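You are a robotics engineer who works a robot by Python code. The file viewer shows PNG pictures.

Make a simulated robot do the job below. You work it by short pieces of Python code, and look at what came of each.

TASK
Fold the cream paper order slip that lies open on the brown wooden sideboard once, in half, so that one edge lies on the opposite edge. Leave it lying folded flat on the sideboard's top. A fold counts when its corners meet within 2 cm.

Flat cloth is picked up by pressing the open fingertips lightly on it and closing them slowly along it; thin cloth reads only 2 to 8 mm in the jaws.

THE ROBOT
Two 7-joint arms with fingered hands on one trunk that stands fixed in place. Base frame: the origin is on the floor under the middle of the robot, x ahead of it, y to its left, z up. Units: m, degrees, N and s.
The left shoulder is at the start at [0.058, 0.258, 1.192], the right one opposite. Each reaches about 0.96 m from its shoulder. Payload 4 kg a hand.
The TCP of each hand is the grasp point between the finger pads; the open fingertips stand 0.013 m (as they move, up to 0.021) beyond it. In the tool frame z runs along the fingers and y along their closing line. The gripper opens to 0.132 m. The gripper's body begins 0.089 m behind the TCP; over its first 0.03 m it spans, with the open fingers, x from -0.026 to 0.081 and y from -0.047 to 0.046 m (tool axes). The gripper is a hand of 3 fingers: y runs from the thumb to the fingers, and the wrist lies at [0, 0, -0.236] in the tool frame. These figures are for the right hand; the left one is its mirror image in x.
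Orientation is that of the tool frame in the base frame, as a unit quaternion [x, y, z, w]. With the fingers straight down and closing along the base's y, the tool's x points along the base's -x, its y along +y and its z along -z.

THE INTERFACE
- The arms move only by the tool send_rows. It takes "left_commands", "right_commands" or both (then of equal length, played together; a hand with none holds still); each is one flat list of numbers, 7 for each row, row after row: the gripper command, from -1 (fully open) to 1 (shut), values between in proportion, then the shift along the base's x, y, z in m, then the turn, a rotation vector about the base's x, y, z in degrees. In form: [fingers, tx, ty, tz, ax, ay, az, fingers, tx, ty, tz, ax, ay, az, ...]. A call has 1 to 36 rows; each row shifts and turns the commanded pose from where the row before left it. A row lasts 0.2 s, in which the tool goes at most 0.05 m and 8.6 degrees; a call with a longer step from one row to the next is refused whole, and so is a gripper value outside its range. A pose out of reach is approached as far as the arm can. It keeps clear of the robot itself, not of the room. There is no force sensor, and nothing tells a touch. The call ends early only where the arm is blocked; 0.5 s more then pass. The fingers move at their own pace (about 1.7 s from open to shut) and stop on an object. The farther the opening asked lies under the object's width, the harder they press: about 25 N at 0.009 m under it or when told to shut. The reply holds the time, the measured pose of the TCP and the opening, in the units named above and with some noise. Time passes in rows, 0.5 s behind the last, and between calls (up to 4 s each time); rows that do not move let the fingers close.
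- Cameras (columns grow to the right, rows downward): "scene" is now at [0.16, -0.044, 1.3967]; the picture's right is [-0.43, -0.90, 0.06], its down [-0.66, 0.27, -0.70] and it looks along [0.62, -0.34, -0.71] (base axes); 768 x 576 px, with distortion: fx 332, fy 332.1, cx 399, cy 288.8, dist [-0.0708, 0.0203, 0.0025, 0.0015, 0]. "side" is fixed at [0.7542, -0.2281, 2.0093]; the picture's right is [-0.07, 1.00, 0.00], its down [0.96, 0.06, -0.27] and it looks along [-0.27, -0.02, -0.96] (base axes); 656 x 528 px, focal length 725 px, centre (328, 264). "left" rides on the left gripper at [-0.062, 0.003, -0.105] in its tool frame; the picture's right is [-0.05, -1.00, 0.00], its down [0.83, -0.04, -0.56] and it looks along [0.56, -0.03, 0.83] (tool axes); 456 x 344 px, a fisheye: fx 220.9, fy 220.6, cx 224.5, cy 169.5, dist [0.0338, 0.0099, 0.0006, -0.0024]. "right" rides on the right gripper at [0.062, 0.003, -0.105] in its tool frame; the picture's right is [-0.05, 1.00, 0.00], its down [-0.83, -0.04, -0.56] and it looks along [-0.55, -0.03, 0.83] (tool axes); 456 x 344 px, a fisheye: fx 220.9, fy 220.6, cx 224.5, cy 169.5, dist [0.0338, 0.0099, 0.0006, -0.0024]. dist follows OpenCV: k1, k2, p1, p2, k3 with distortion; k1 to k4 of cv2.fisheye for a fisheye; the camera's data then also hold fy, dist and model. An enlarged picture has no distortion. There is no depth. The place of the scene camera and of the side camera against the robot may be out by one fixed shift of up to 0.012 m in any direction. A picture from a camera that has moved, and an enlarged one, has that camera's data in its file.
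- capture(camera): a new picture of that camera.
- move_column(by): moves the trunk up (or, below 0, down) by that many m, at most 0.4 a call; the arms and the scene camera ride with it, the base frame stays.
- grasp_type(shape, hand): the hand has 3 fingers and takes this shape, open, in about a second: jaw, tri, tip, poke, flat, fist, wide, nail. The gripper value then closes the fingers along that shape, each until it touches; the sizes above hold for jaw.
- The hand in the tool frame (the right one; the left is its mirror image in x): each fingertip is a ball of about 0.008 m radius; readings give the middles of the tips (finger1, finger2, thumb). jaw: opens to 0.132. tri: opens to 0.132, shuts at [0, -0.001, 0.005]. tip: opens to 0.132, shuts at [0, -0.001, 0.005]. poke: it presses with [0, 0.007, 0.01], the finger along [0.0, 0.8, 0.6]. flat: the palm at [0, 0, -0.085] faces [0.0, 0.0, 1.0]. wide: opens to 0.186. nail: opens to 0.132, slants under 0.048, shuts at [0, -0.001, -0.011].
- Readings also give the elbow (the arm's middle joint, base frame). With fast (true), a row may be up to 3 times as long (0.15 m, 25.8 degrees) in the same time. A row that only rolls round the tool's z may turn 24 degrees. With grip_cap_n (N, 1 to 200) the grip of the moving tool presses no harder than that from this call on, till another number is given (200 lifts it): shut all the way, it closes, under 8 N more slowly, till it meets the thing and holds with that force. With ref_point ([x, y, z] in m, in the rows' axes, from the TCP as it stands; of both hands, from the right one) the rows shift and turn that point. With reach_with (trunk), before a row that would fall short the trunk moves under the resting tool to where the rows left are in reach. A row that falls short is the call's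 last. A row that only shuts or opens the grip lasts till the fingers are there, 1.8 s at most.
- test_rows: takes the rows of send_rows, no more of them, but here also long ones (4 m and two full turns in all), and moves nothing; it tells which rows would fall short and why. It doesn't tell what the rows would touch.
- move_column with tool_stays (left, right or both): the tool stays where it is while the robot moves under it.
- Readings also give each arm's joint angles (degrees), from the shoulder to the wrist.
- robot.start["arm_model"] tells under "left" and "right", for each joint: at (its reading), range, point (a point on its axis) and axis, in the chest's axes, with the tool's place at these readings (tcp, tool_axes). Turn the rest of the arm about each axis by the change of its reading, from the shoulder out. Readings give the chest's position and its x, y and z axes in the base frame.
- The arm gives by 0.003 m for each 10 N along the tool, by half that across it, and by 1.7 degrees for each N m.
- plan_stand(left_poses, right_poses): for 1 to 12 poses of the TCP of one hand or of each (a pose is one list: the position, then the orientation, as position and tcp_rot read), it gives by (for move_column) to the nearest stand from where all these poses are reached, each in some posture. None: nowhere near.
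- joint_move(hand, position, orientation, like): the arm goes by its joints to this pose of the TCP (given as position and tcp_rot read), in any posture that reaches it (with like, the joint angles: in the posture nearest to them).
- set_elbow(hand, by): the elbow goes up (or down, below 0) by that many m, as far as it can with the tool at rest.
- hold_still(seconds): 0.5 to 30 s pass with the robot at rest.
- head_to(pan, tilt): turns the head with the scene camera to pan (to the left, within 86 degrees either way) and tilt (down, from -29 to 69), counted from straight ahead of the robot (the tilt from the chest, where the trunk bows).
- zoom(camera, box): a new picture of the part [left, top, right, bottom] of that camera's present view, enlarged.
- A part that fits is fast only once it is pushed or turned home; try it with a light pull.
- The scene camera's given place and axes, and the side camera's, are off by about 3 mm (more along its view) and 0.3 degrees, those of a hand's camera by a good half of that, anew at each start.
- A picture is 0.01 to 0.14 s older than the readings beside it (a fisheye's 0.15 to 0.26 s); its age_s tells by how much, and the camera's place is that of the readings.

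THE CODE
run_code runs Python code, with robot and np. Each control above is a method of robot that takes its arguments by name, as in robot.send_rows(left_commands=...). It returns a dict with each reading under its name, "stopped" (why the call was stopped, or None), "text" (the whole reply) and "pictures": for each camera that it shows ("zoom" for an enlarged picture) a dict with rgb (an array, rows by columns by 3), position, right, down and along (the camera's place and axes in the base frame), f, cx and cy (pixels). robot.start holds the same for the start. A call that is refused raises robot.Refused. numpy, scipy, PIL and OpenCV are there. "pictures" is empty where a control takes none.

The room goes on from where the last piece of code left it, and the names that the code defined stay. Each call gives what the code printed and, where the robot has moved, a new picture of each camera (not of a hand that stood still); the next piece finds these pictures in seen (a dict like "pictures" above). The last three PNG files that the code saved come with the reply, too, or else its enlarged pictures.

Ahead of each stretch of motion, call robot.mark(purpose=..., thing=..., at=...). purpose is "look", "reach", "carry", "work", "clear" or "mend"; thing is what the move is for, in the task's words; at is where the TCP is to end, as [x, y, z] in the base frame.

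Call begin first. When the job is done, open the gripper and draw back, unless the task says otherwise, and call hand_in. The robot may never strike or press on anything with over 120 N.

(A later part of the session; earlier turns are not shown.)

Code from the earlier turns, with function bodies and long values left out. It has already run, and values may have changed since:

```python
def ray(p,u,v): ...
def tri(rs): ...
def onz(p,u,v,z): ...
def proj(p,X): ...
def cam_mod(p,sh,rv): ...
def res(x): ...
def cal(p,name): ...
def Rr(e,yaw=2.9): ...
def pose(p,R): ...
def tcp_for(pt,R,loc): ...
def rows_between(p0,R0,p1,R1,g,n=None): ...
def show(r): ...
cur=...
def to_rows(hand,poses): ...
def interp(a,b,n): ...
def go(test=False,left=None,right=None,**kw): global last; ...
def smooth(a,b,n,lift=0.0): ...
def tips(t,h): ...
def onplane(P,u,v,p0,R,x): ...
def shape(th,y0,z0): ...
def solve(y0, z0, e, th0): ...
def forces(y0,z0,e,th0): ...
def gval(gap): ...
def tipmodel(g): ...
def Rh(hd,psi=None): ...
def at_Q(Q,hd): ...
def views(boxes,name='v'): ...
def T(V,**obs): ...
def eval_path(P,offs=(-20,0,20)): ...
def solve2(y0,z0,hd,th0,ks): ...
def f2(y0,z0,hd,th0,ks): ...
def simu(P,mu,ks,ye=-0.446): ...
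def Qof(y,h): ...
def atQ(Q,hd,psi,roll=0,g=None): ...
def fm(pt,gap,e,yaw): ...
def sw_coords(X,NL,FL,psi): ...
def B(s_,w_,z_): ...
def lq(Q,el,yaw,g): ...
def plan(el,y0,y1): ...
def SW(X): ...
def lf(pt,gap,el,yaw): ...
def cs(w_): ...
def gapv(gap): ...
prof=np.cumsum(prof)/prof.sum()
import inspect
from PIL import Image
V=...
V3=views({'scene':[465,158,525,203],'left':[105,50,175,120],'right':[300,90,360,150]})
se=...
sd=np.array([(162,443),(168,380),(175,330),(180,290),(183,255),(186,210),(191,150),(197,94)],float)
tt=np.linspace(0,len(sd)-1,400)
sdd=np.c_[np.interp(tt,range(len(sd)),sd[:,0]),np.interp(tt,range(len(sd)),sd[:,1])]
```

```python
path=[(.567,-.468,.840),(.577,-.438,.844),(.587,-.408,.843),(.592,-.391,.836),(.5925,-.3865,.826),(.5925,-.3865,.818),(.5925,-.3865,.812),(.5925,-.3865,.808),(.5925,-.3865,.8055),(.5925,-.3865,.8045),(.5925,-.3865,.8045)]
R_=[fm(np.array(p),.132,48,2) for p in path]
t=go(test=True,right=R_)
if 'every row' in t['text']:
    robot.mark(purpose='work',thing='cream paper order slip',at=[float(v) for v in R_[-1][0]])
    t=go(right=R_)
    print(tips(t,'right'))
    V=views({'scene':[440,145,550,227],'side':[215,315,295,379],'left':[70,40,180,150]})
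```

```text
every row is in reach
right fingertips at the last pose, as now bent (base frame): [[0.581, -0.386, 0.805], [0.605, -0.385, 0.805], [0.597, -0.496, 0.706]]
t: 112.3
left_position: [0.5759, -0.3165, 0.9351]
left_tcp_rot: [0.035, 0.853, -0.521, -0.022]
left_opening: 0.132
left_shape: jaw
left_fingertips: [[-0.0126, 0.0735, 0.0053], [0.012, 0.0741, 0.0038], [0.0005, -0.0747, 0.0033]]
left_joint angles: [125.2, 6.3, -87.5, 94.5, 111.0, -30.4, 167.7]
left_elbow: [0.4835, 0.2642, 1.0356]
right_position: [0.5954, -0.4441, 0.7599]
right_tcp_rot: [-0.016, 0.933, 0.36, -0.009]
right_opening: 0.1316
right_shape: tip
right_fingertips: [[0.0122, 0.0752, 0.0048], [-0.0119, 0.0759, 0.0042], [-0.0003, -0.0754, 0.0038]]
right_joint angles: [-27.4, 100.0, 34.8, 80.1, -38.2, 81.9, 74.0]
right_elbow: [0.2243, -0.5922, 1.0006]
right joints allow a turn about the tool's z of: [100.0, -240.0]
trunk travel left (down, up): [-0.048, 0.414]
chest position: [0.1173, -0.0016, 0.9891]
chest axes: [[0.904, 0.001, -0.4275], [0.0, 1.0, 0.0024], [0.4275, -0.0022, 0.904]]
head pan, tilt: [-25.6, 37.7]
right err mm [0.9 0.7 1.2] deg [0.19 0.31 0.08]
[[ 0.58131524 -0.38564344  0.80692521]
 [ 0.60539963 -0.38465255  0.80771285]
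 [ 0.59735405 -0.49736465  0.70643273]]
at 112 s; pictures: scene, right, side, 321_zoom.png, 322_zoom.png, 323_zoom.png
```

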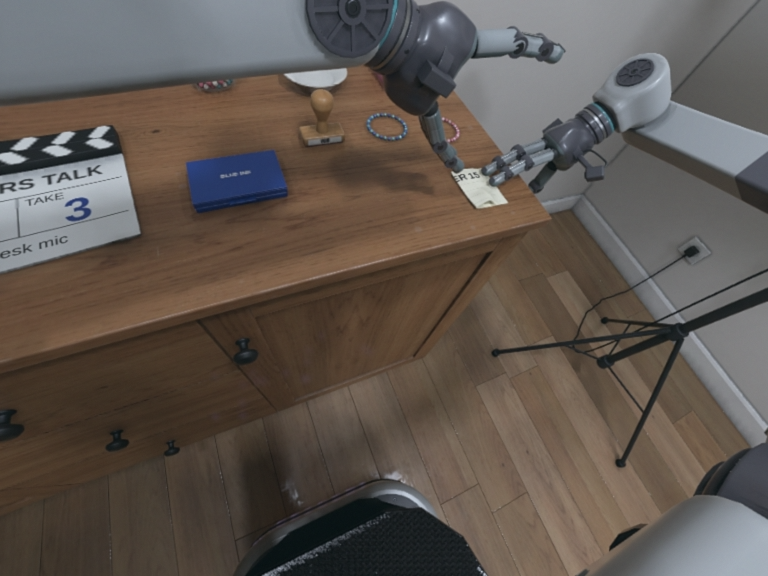

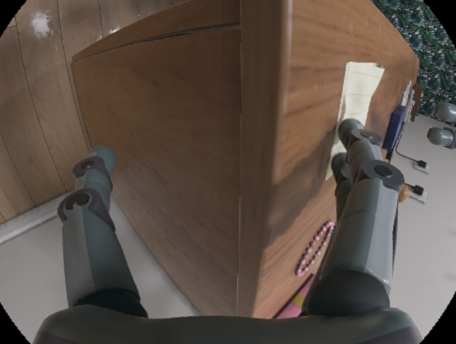

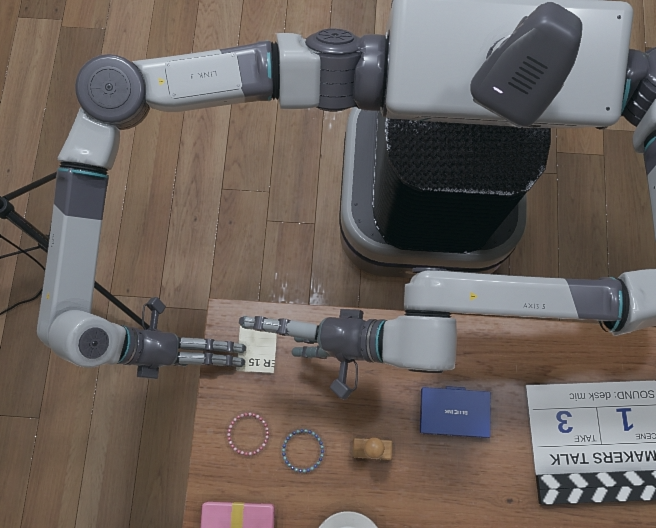

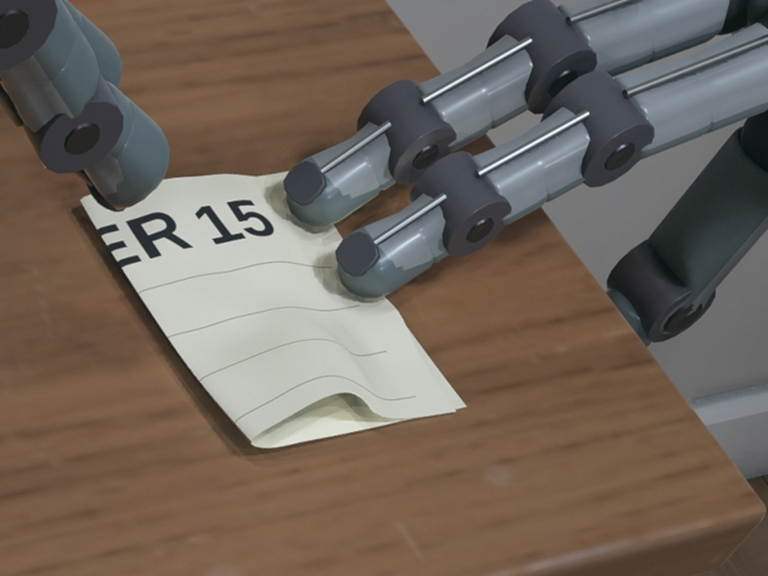

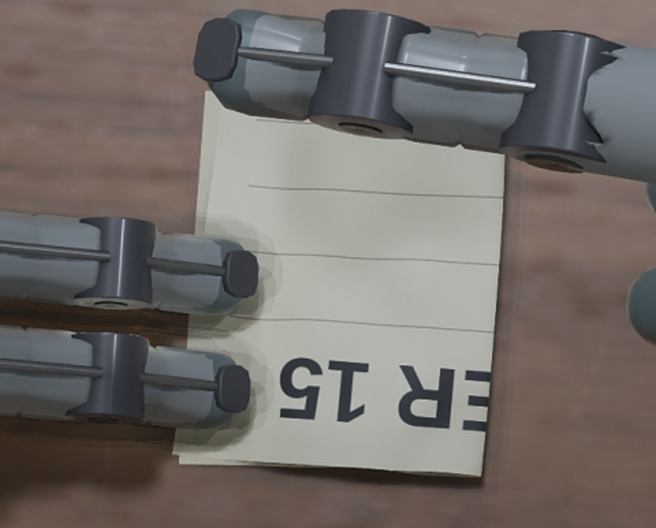

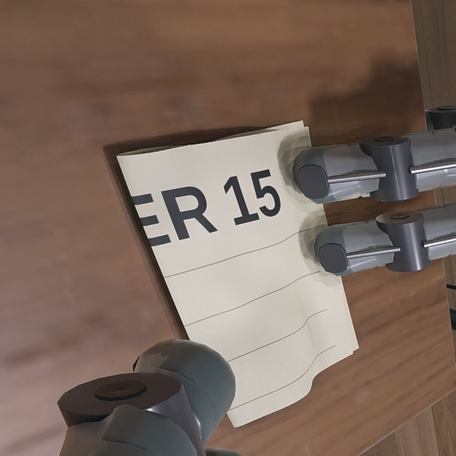

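```python
path=[(.5925,-.3865,.809),(.5925,-.3865,.816),(.592,-.389,.827),(.590,-.399,.839),(.586,-.416,.848),(.582,-.428,.852)]
R_=[fm(np.array(p),.132,48,2) for p in path]
t=go(test=True,right=R_)
if 'every row' in t['text']:
    robot.mark(purpose='clear',thing='cream paper order slip',at=[float(v) for v in R_[-1][0]])
    t=go(right=R_)
    V=views({'scene':[440,145,550,227],'side':[215,315,295,379],'left':[70,40,180,150],'right':[250,70,370,190]})
    for c in ('scene','side','right'): Image.fromarray(V[c]['rgb']).save(f'f_{c}.png')
```

```text
every row is in reach
right fingertips at the last pose, as now bent (base frame): [[0.57, -0.426, 0.854], [0.594, -0.425, 0.854], [0.586, -0.538, 0.753]]
t: 114.5
left_position: [0.5759, -0.3161, 0.9351]
left_tcp_rot: [0.035, 0.853, -0.521, -0.022]
left_opening: 0.132
left_shape: jaw
left_fingertips: [[-0.0126, 0.0735, 0.0053], [0.012, 0.0741, 0.0038], [0.0005, -0.0747, 0.0033]]
left_joint angles: [125.2, 6.5, -87.4, 94.6, 111.0, -30.4, 167.7]
left_elbow: [0.4849, 0.2651, 1.0376]
right_position: [0.5835, -0.4854, 0.8051]
right_tcp_rot: [-0.016, 0.934, 0.357, -0.009]
right_opening: 0.1315
right_shape: tip
right_fingertips: [[0.0119, 0.0739, 0.0052], [-0.0121, 0.0737, 0.0051], [-0.0003, -0.0754, 0.0038]]
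right_joint angles: [-20.9, 97.5, 35.5, 75.4, -41.6, 91.3, 74.8]
right_elbow: [0.2131, -0.5961, 0.9976]
right joints allow a turn about the tool's z of: [100.0, -240.0]
trunk travel left (down, up): [-0.048, 0.414]
chest position: [0.1175, -0.0019, 0.989]
chest axes: [[0.9039, 0.0011, -0.4278], [0.0, 1.0, 0.0027], [0.4278, -0.0025, 0.9039]]
head pan, tilt: [-25.6, 37.7]
right err mm [-0.5  0.9 -1.1] deg [-0.17  0.3   0.08]
at 115 s; pictures: scene, right, side, f_scene.png, f_side.png, f_right.png
```

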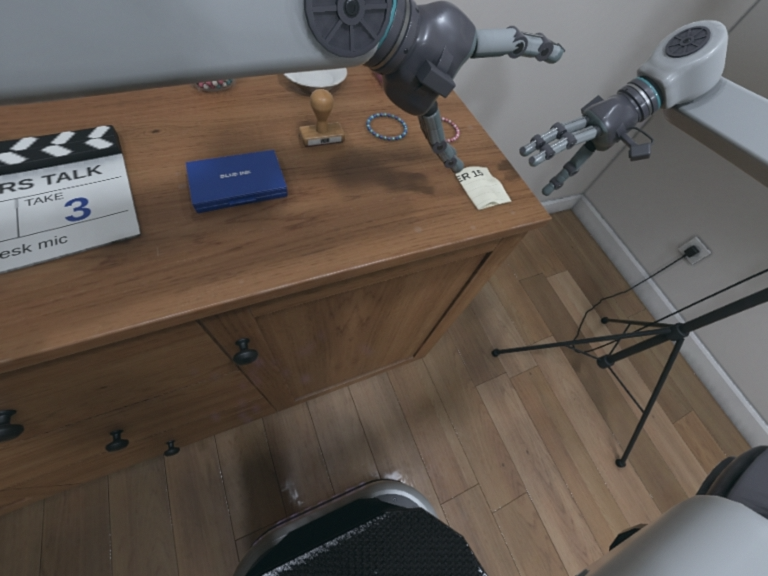

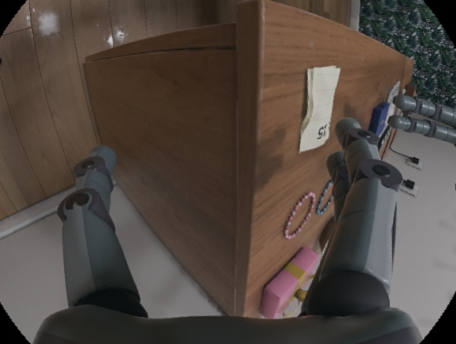

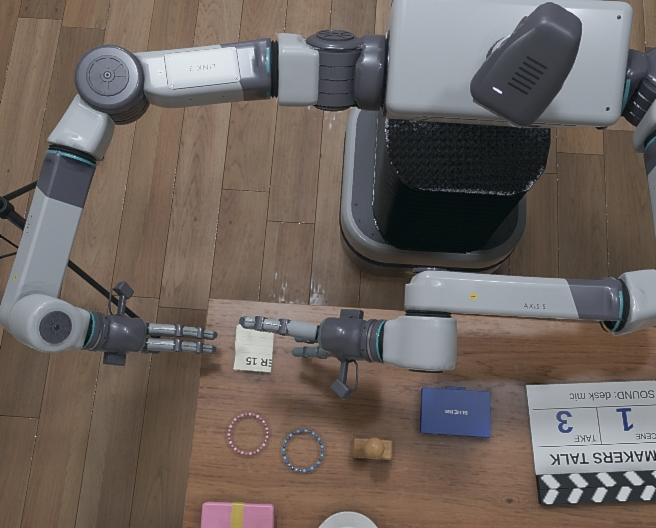

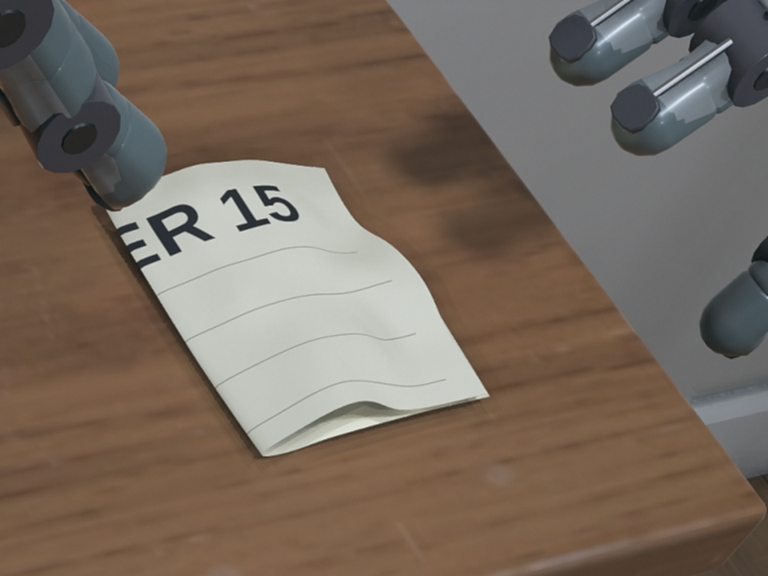

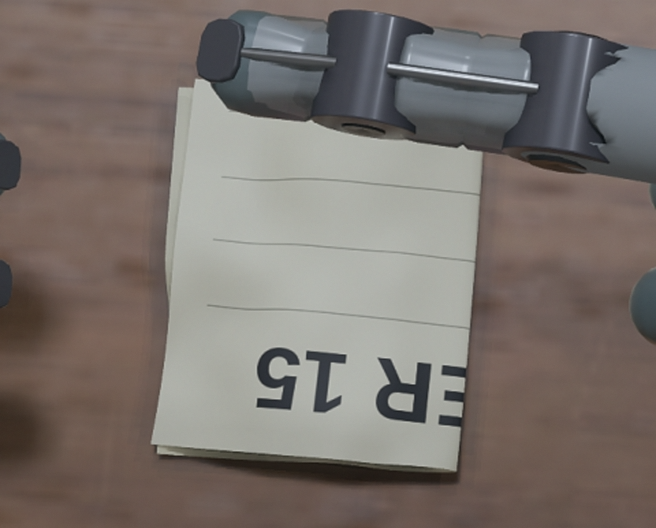

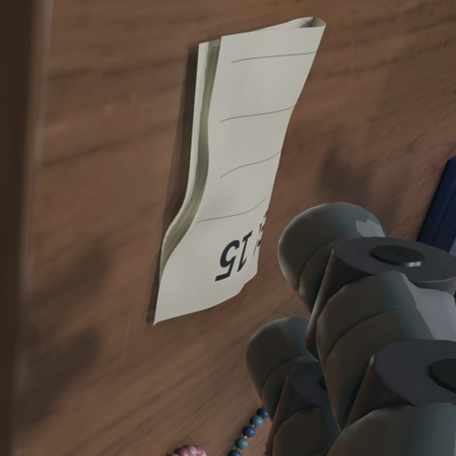

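```python
def curve3(Pa,pa,Pb,pb,name=''):
    pb=np.array(pb,float); tt=np.linspace(0,len(pb)-1,300); q=np.c_[np.interp(tt,range(len(pb)),pb[:,0]),np.interp(tt,range(len(pb)),pb[:,1])]
    rb=[ray(Pb,*k) for k in q]; out=[]
    for u in pa:
        o,d=ray(Pa,*u); ds=[]
        for o2,d2 in rb:
            n=np.cross(d,d2); ds.append(abs((o2-o)@n)/np.linalg.norm(n))
        X,r=tri([(o,d),rb[int(np.argmin(ds))]]); out.append(X)
    out=np.array(out); print(name); print(np.c_[out[:,0]*1000,out[:,1]*1000,(out[:,2]-.8)*1000].round(1).T); return out
np.set_printoptions(linewidth=200,suppress=True)
e=curve3(V['scene'],[(325,168),(343,198),(361,224),(385,241),(405,259),(425,285),(443,321),(466,360),(489,397)],V['side'],[(152,444),(160,385),(168,325),(171,285),(177,230),(186,150),(195,79)],'open edge')
# lines along y: intersect with the vertical-ish plane seen by side camera
def lineprof(pa,a,b,name):
    o,d1=ray(V['side'],*a); _,d2=ray(V['side'],*b); n=np.cross(d1,d2); out=[]
    for u in pa:
        p,d=ray(V['scene'],*u); out.append(p+d*((o-p)@n)/(d@n))
    out=np.array(out); print(name); print(np.c_[out[:,0]*1000,out[:,1]*1000,(out[:,2]-.8)*1000].round(1).T)
lineprof([(325,168),(290,163),(250,160),(210,164),(170,173)],(152,444),(457,471),'far edge')
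lineprof([(358,252),(330,251),(300,247),(260,254),(220,267),(160,294)],(207,305),(469,327),'rule1')
lineprof([(392,281),(350,291),(310,294),(270,301),(230,316),(187,341)],(214,239),(475,261),'rule2')
lineprof([(415,334),(385,339),(340,334),(300,342),(260,360),(217,387)],(222,177),(479,194),'rule3')
print('near edge'); 
curve3(V['right'],[(221,36),(250,32),(280,28),(300,27),(325,25)],V['scene'],[(489,397),(410,410),(385,405),(360,401),(330,409),(290,435),(262,456)],'near edge')
for k,o in {'upNear':dict(scene=(489,397),side=(195,79),right=(221,36)),'loNear':dict(side=(178,88),right=(199,43)),'upFar':dict(scene=(325,168),side=(152,444),right=(154,323)),'crNear':dict(scene=(262,456),right=(322,22))}.items(): print(k,T(V,**o))
```

```text
open edge
[[ 614.4  605.   596.2  587.1  579.4  570.7  561.2  550.3  541. ]
 [-393.9 -393.7 -393.4 -392.9 -392.7 -392.5 -392.6 -392.6 -393.2]
 [   5.4    4.9    5.2    8.5   10.4   10.9    9.1    8.1    6.2]]
far edge
[[ 616.   616.6  617.1  617.4  617.6]
 [-395.8 -384.6 -372.4 -361.2 -350.7]
 [   3.7    6.6    9.1    9.6    8.7]]
rule1
[[ 587.6  588.   588.5  588.7  588.6  588.2]
 [-386.8 -378.3 -369.  -358.2 -348.1 -333.9]
 [   5.9    7.6   10.1   10.     8.3    3.6]]
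rule2
[[ 574.7  574.8  575.1  575.3  575.2  574.6]
 [-386.5 -375.2 -363.9 -353.2 -343.4 -333.8]
 [   9.5    8.8    9.9    9.9    7.7    2.8]]
rule3
[[ 561.4  561.5  562.2  562.2  561.7  560.9]
 [-386.5 -377.9 -363.8 -353.1 -343.5 -334. ]
 [   6.3    6.6   10.7   10.7    7.9    2.8]]
near edge
near edge
[[ 540.7  540.8  540.8  542.9  540.8]
 [-393.7 -381.2 -369.  -338.4 -355.7]
 [   6.     6.8    8.5    1.3   13.9]]
upNear (array([ 0.541 , -0.3933,  0.806 ]), [0.0008, 0.0009, 0.0002])
loNear (array([ 0.5426, -0.3964,  0.8023]), [0.0005, 0.0005])
upFar (array([ 0.6156, -0.3948,  0.8035]), [0.0008, 0.0007, 0.0007])
crNear (array([ 0.5409, -0.3332,  0.8043]), [0.0011, 0.0011])
at 115 s; pictures: none, as the robot has not moved
```

```python
V4=views({'scene':[472,188,516,221],'right':[300,55,350,105]})
```

```text
at 115 s; pictures: 332_zoom.png, 333_zoom.png
```

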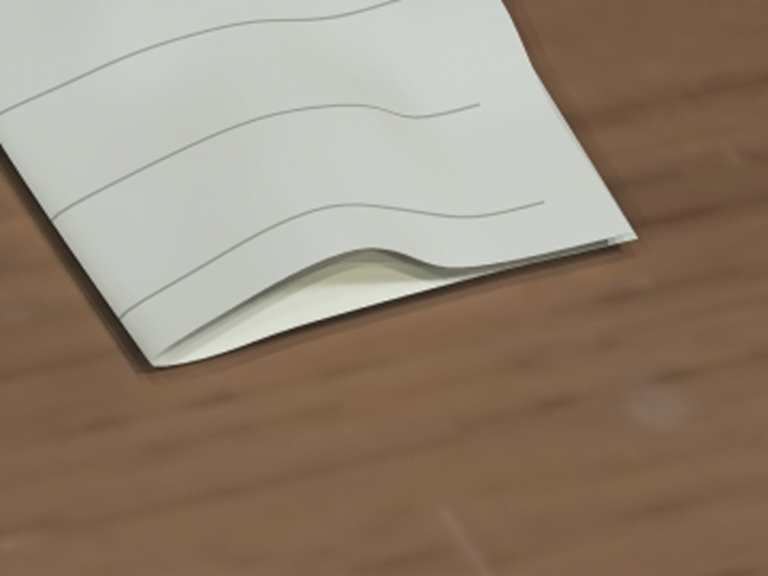

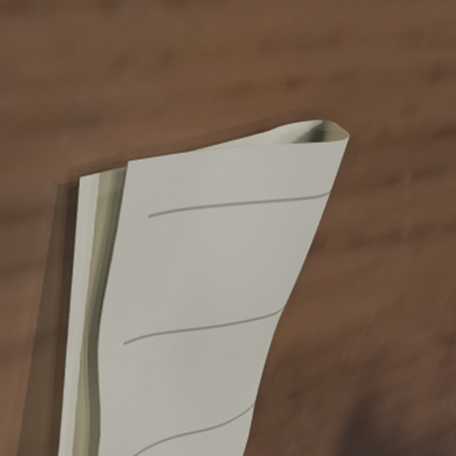

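```python
def onx(P,u,v,x):
    o,d=ray(P,u,v); return o+d*(x-o[0])/d[0]
for u in [(638,238),(540,256),(455,267),(420,260),(375,248),(340,254),(280,282),(220,318),(153,363)]:
    X=onx(V4['scene'],*u,0.5412); print(u,(X[1]*1000).round(1),((X[2]-.8)*1000).round(1))
print('lower')
for u in [(615,244),(500,270),(400,297),(300,330),(200,360)]:
    X=onx(V4['scene'],*u,0.5420); print(u,(X[1]*1000).round(1),((X[2]-.8)*1000).round(1))
print(T(V4,scene=(372,248),right=(349,137)))
print(T(V4,scene=(638,238),right=(129,161)))
print(T(V4,scene=(345,205),right=(331,192)))
```

```text
(638, 238) -394.9 5.6
(540, 256) -381.7 6.2
(455, 267) -370.0 7.5
(420, 260) -364.2 10.0
(375, 248) -356.6 13.6
(340, 254) -352.2 13.8
(280, 282) -346.1 11.4
(220, 318) -340.6 7.6
(153, 363) -334.9 2.5
lower
(615, 244) -393.2 4.3
(500, 270) -378.2 4.2
(400, 297) -365.8 3.3
(300, 330) -354.1 1.5
(200, 360) -342.3 0.1
(array([ 0.5408, -0.3558,  0.814 ]), [0.0001, 0.0001])
(array([ 0.5407, -0.394 ,  0.8064]), [0.0, 0.0])
(array([ 0.5467, -0.3562,  0.8138]), [0.0002, 0.0002])
at 115 s; pictures: none, as the robot has not moved
```

```python
path=[(.574,-.300,.862),(.566,-.325,.851),(.560,-.342,.838),(.558,-.348,.826),(.558,-.349,.818),(.558,-.349,.812),(.558,-.349,.808),(.558,-.349,.8055),(.558,-.349,.805),(.558,-.349,.805)]
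L_=[lf(np.array(p),.132,27,-5) for p in path]
up=[(.558,-.349,.809),(.558,-.349,.817),(.559,-.346,.831),(.562,-.334,.850),(.567,-.312,.870),(.572,-.287,.886),(.575,-.270,.893)]
L2=[lf(np.array(p),.132,27,-5) for p in up]
t=go(test=True,left=L_+L2)
if 'every row' in t['text']:
    robot.mark(purpose='work',thing='cream paper order slip',at=[float(v) for v in L_[-1][0]])
    t=go(left=L_)
    print(tips(t,'left'))
    Vp=views({'scene':[440,145,550,227]})
    if not t['stopped']:
        robot.mark(purpose='clear',thing='cream paper order slip',at=[float(v) for v in L2[-1][0]])
        t=go(left=L2)
    V=views({'scene':[440,145,550,227],'side':[215,315,295,379],'right':[270,55,370,155]})
    Image.fromarray(V['scene']['rgb']).save('g_scene.png'); Image.fromarray(V['side']['rgb']).save('g_side.png'); Image.fromarray(V['right']['rgb']).save('g_right.png')
```

```text
every row is in reach
left fingertips at the last pose, as now bent (base frame): [[0.587, -0.272, 0.891], [0.563, -0.27, 0.891], [0.569, -0.337, 1.024]]
t: 117.0
left_position: [0.5554, -0.3773, 0.8756]
left_tcp_rot: [0.037, 0.854, -0.519, -0.02]
left_opening: 0.132
left_shape: jaw
left_fingertips: [[-0.0118, 0.0706, 0.0076], [0.0124, 0.0709, 0.0064], [-0.0003, -0.0748, 0.0047]]
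left_joint angles: [123.6, -3.3, -94.1, 89.0, 105.1, -23.0, 172.1]
left_elbow: [0.4845, 0.2058, 1.0177]
right_position: [0.5835, -0.485, 0.8047]
right_tcp_rot: [-0.016, 0.934, 0.357, -0.009]
right_opening: 0.1315
right_shape: tip
right_fingertips: [[0.0119, 0.0739, 0.0052], [-0.0121, 0.0737, 0.0051], [-0.0003, -0.0754, 0.0038]]
right_joint angles: [-21.4, 97.4, 36.5, 75.4, -41.7, 91.5, 75.0]
right_elbow: [0.2109, -0.5934, 0.9968]
left joints allow a turn about the tool's z of: [340.0, -40.0]
trunk travel left (down, up): [-0.048, 0.414]
chest position: [0.118, -0.0024, 0.9877]
chest axes: [[0.9031, 0.001, -0.4294], [0.0, 1.0, 0.0024], [0.4294, -0.0022, 0.9031]]
head pan, tilt: [-25.6, 37.7]
left err mm [-0.1  0.4  3.1] deg [ 0.41 -0.28  0.19]
[[ 0.56960166 -0.35262306  0.80948857]
 [ 0.54558701 -0.34939311  0.80967246]
 [ 0.55218523 -0.41579954  0.9398236 ]]
t: 118.9
left_position: [0.5727, -0.3018, 0.9595]
left_tcp_rot: [0.037, 0.853, -0.521, -0.021]
left_opening: 0.132
left_shape: jaw
left_fingertips: [[-0.0117, 0.0736, 0.0063], [0.0118, 0.074, 0.0046], [-0.0003, -0.0748, 0.0047]]
left_joint angles: [127.0, 9.2, -85.4, 97.2, 111.7, -32.4, 169.1]
left_elbow: [0.4811, 0.2792, 1.0429]
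right_position: [0.5838, -0.4859, 0.8065]
right_tcp_rot: [-0.017, 0.934, 0.357, -0.008]
right_opening: 0.1315
right_shape: tip
right_fingertips: [[0.0119, 0.0739, 0.0052], [-0.0121, 0.0737, 0.0051], [-0.0003, -0.0754, 0.0038]]
right_joint angles: [-21.7, 97.3, 37.0, 75.4, -41.9, 91.6, 75.1]
right_elbow: [0.2112, -0.593, 0.9945]
left joints allow a turn about the tool's z of: [340.0, -30.0]
trunk travel left (down, up): [-0.048, 0.414]
chest position: [0.1195, -0.0037, 0.9867]
chest axes: [[0.9026, 0.001, -0.4305], [0.0001, 1.0, 0.0026], [0.4305, -0.0023, 0.9026]]
head pan, tilt: [-25.6, 37.7]
left err mm [ 0.2 -3.1 -1. ] deg [ 0.16 -0.17  0.13]
at 119 s; pictures: scene, left, side, g_scene.png, g_side.png, g_right.png
```

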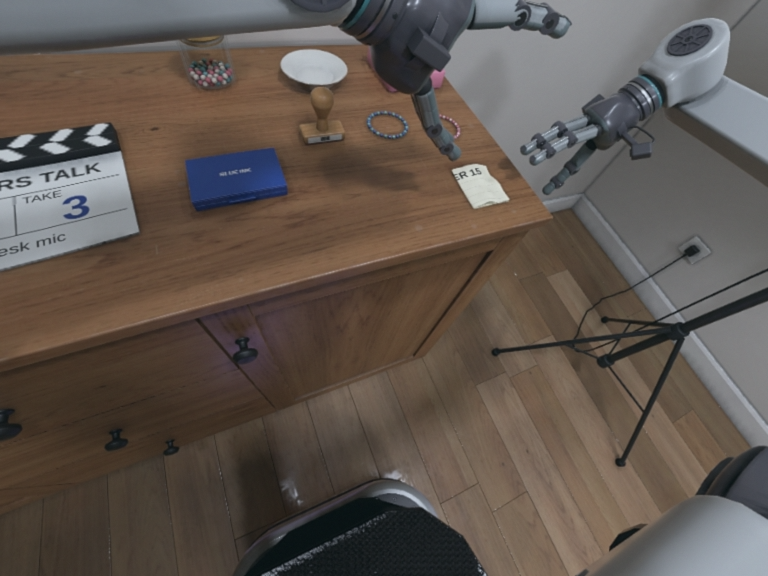

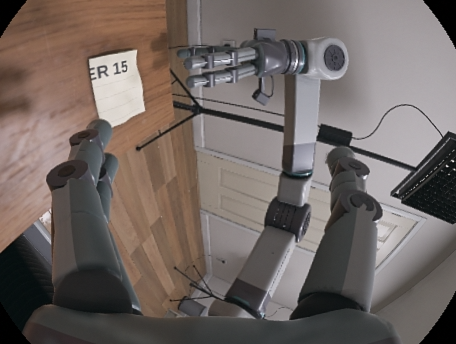

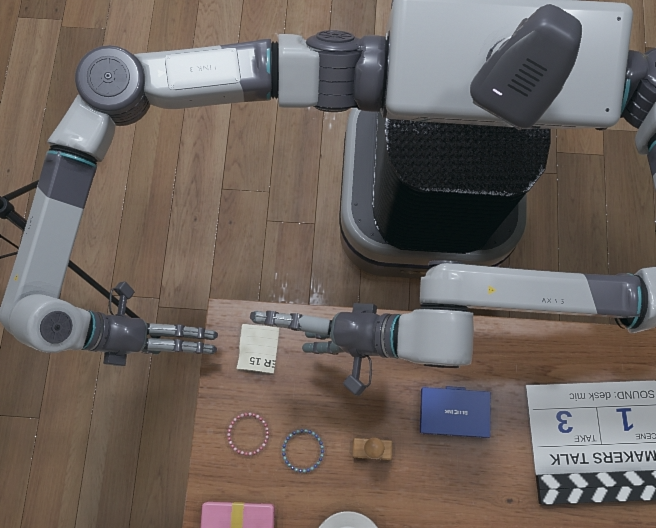

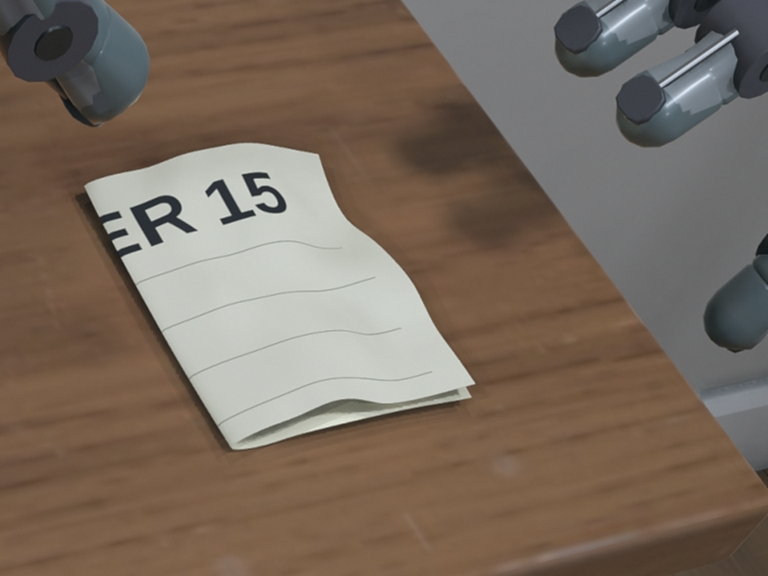

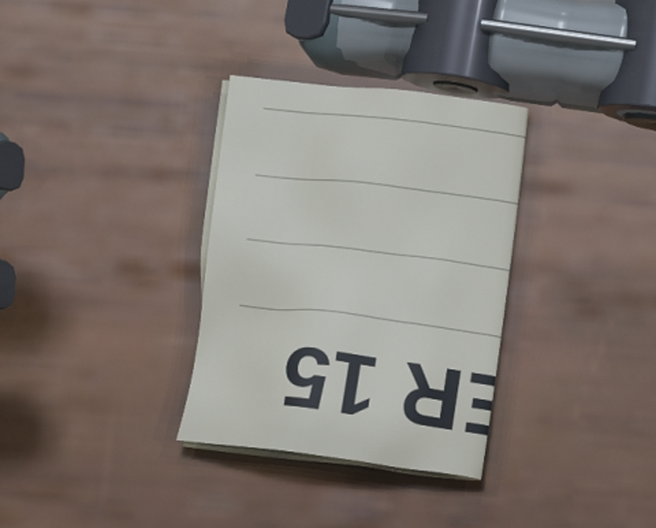

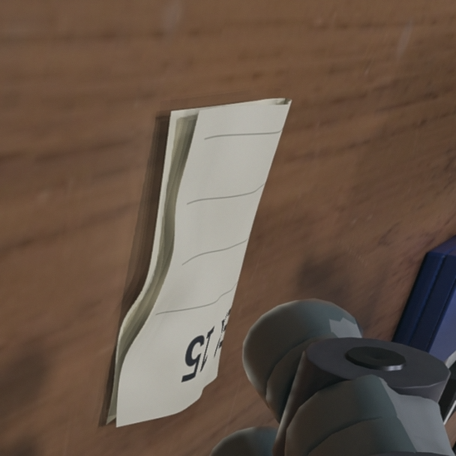

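```python
P={}
for k,o in {'upNear':dict(scene=(475,384),side=(230,75),right=(200,110)),'loNear':dict(scene=(470,398),side=(222,80),right=(172,111)),'upFar':dict(scene=(319,154),side=(177,440),right=(117,427)),'loFar':dict(side=(183,447),right=(107,423)),'crNear':dict(scene=(232,447),side=(527,108)),'crFar':dict(scene=(85,186),side=(481,479))}.items():
    P[k],r=T(V,**o); print(k,P[k],r)
print('gaps mm',1000*np.linalg.norm(P['upNear']-P['loNear']),1000*np.linalg.norm(P['upFar']-P['loFar']))
e=curve3(V['scene'],[(319,154),(330,187),(346,220),(370,238),(395,260),(415,287),(435,326),(455,356)],V['side'],[(177,440),(188,385),(198,335),(203,290),(208,235),(219,150),(230,75)],'open edge')
lineprof([(319,154),(285,148),(248,143),(215,147),(180,156),(140,169)],(177,440),(481,479),'far edge')
lineprof([(341,248),(315,246),(290,241),(250,248),(200,264),(138,283)],(240,305),(501,337),'rule1')
lineprof([(376,277),(335,289),(290,292),(250,298),(210,311),(163,330)],(248,239),(509,270),'rule2')
lineprof([(401,328),(365,334),(325,331),(285,338),(240,356),(190,377)],(256,175),(518,203),'rule3')
lineprof([(432,372),(385,380),(340,378),(300,387),(260,405),(219,426)],(264,108),(525,136),'rule4')
lineprof([(475,384),(430,396),(395,402),(350,399),(320,406),(280,425),(232,447)],(230,75),(527,108),'near edge')
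```

```text
upNear [ 0.5408 -0.3863  0.8077] [0.0014, 0.0009, 0.0012]
loNear [ 0.541  -0.3883  0.8026] [0.0013, 0.0008, 0.0011]
upFar [ 0.6151 -0.3899  0.8049] [0.0017, 0.0008, 0.0015]
loFar [ 0.6155 -0.3883  0.7997] [0.0003, 0.0003]
crNear [ 0.5425 -0.3248  0.8039] [0.0003, 0.0003]
crFar [ 0.6187 -0.3275  0.8056] [0.0004, 0.0004]
gaps mm 5.481788029466296 5.455272678794344
open edge
[[ 614.1  606.   596.3  586.9  577.4  568.5  558.3  549.1]
 [-388.6 -388.1 -387.2 -386.4 -386.2 -385.9 -385.9 -385.5]
 [   8.1    5.7    4.9    8.3   10.8   11.4    9.6    9.8]]
far edge
[[ 615.2  616.2  617.1  617.6  618.   618.3]
 [-389.9 -379.4 -368.5 -359.8 -351.  -341.4]
 [   6.9    9.6   12.1   11.9   10.5    8.2]]
rule1
[[ 587.2  587.9  588.6  589.1  589.4  589.9]
 [-379.5 -371.8 -364.3 -354.  -341.9 -327.1]
 [   6.4    8.    10.2    9.7    7.2    4.2]]
rule2
[[ 574.3  574.6  575.3  575.9  576.1  576.1]
 [-379.3 -369.1 -356.9 -346.5 -337.  -326.2]
 [  10.1    8.4    9.4    9.3    7.3    3.9]]
rule3
[[ 560.8  561.2  562.1  562.5  562.4  562.4]
 [-379.  -369.4 -357.8 -347.4 -337.  -325.6]
 [   8.     8.    10.6   10.4    7.5    3.9]]
rule4
[[ 547.1  547.6  548.6  548.9  548.7  548.5]
 [-378.6 -366.1 -353.2 -343.2 -334.3 -325.3]
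 [   8.6    8.6   11.3   10.7    7.6    3.7]]
near edge
[[ 540.9  541.2  541.6  542.7  543.   542.8  542.6]
 [-385.9 -374.5 -365.3 -352.3 -344.9 -336.1 -325.4]
 [   9.5    8.3    8.3   11.2   10.7    7.3    3.5]]
at 119 s; pictures: none, as the robot has not moved
```

```python
l0=tuple(cur['left']); r0=tuple(cur['right'])
l1=(l0[0]+np.array([-0.02,0.06,0.07]),l0[1],-1.0); r1=(r0[0]+np.array([-0.04,-0.05,0.13]),r0[1],-1.0)
L_=smooth(l0,l1,6); R_=smooth(r0,r1,6)
t=go(test=True,left=L_,right=R_)
if 'every row' in t['text']:
    robot.mark(purpose='clear',thing='cream paper order slip',at=[float(v) for v in r1[0]])
    t=go(left=L_,right=R_)
    V=views({'scene':[440,145,550,227],'side':[215,315,295,379]})
    s0=robot.start['pictures']['side']['rgb']; s1=robot.capture(camera='side')['pictures']['side']['rgb']
    Image.fromarray(np.vstack([s0[280:],s1[280:]])).resize((984,744)).save('cmp.png')
    Image.fromarray(V['scene']['rgb']).save('h_scene.png'); Image.fromarray(V['side']['rgb']).save('h_side.png')
```

```text
every row is in reach
left fingertips at the last pose, as now bent (base frame): [[0.567, -0.213, 0.961], [0.543, -0.21, 0.961], [0.549, -0.278, 1.094]]
right fingertips at the last pose, as now bent (base frame): [[0.53, -0.477, 0.982], [0.554, -0.476, 0.982], [0.546, -0.588, 0.883]]
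t: 121.3
left_position: [0.5529, -0.2388, 1.0298]
left_tcp_rot: [0.036, 0.853, -0.521, -0.022]
left_opening: 0.132
left_shape: jaw
left_fingertips: [[-0.0117, 0.0736, 0.0063], [0.0118, 0.074, 0.0046], [-0.0003, -0.0748, 0.0047]]
left_joint angles: [131.0, 18.6, -79.4, 104.7, 116.5, -38.3, 171.2]
left_elbow: [0.4669, 0.3371, 1.0712]
right_position: [0.5458, -0.5346, 0.9368]
right_tcp_rot: [-0.016, 0.934, 0.357, -0.009]
right_opening: 0.1315
right_shape: tip
right_fingertips: [[0.0119, 0.0739, 0.0052], [-0.0121, 0.0737, 0.0051], [-0.0003, -0.0754, 0.0038]]
right_joint angles: [-7.6, 96.0, 41.8, 67.9, -46.6, 111.2, 81.5]
right_elbow: [0.1985, -0.5939, 1.0101]
left joints allow a turn about the tool's z of: [350.0, -30.0]
right joints allow a turn about the tool's z of: [90.0, -250.0]
trunk travel left (down, up): [-0.048, 0.414]
chest position: [0.1179, -0.0018, 0.989]
chest axes: [[0.9037, 0.0011, -0.4283], [0.0, 1.0, 0.0025], [0.4283, -0.0022, 0.9036]]
head pan, tilt: [-25.6, 37.7]
left err mm [ 0.4 -0.1 -0.7] deg [ 0.17 -0.01  0.17]
right err mm [1.8 1.7 0.6] deg [-0.17  0.3   0.08]
at 121 s; pictures: scene, right, left, side, cmp.png, h_scene.png, h_side.png
```

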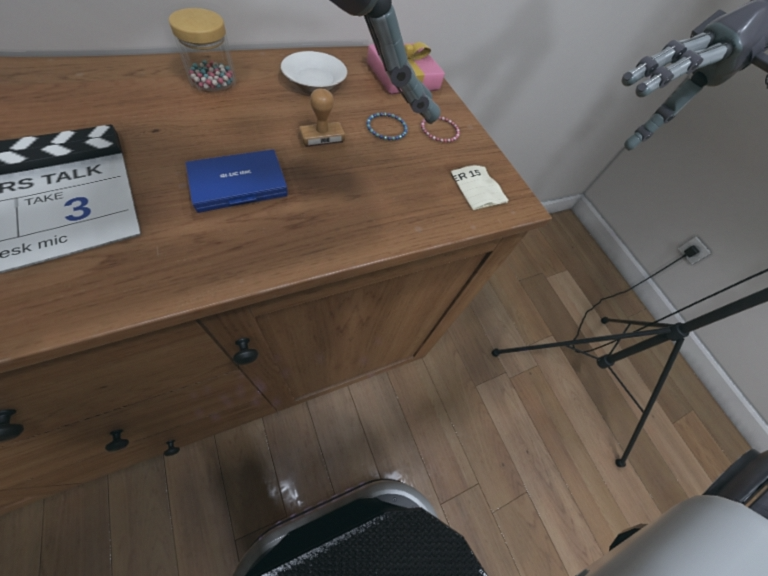

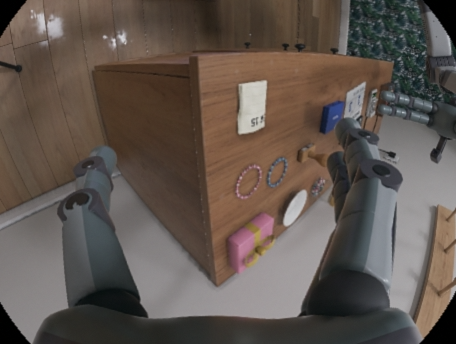

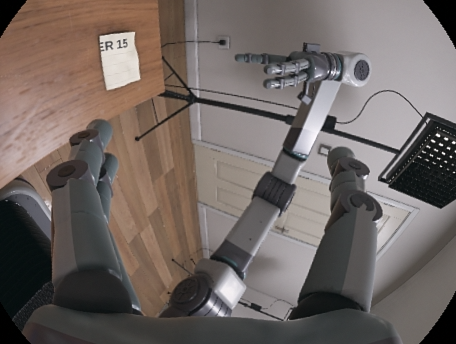

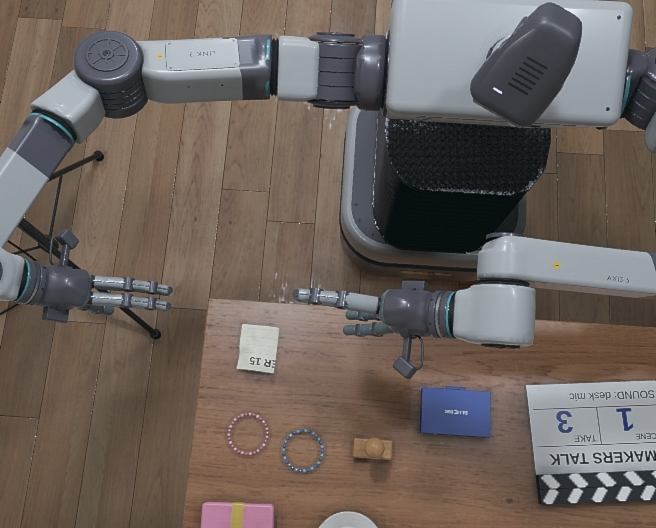

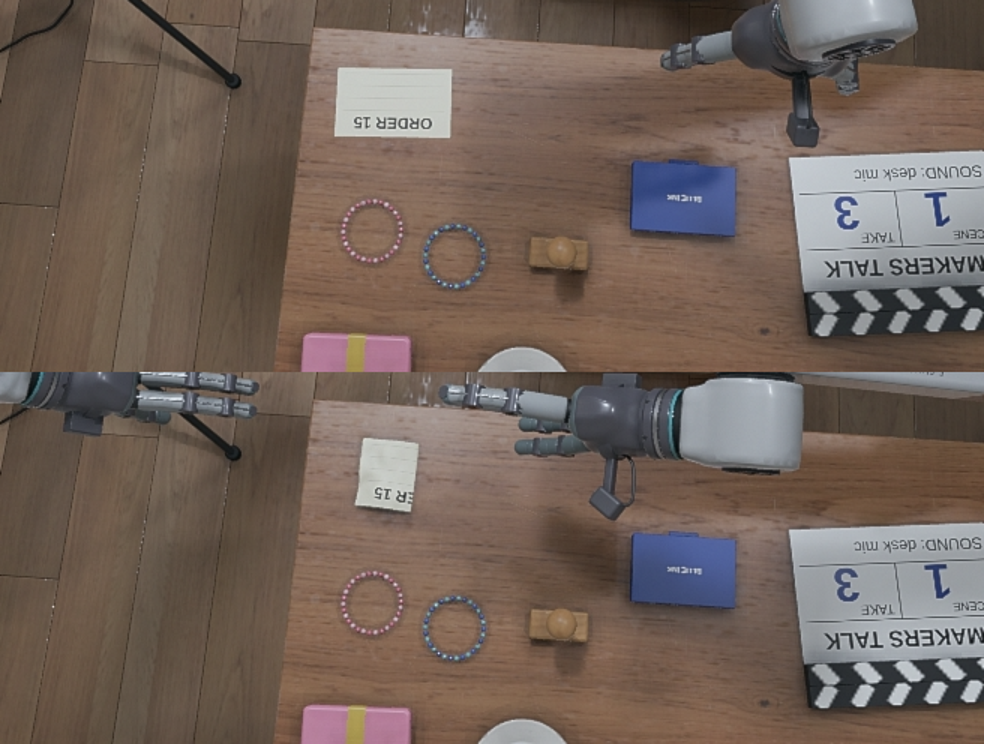

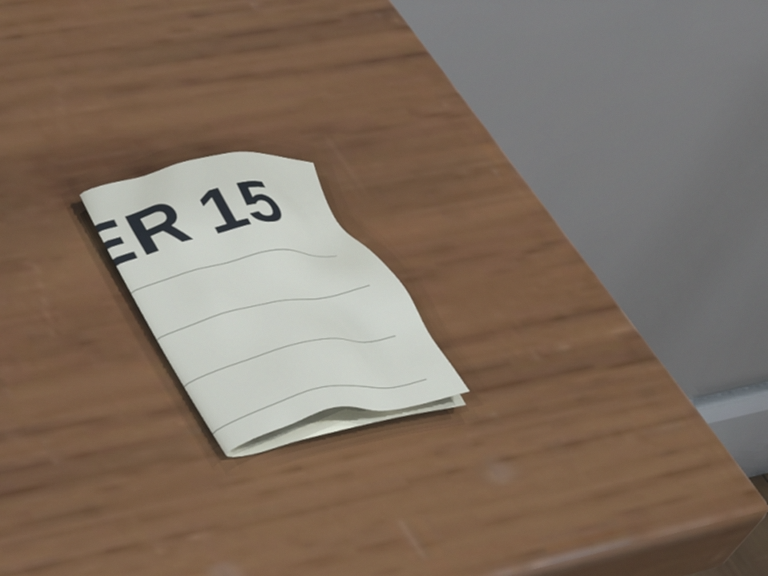

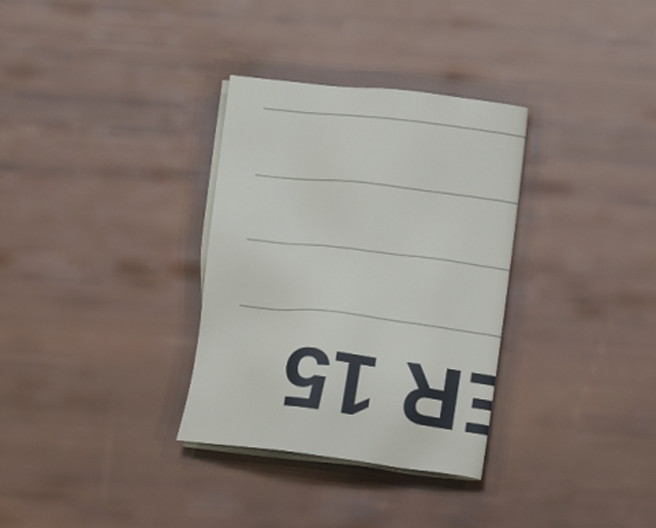

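Request:
hand_in()

```text
Handed in.
```

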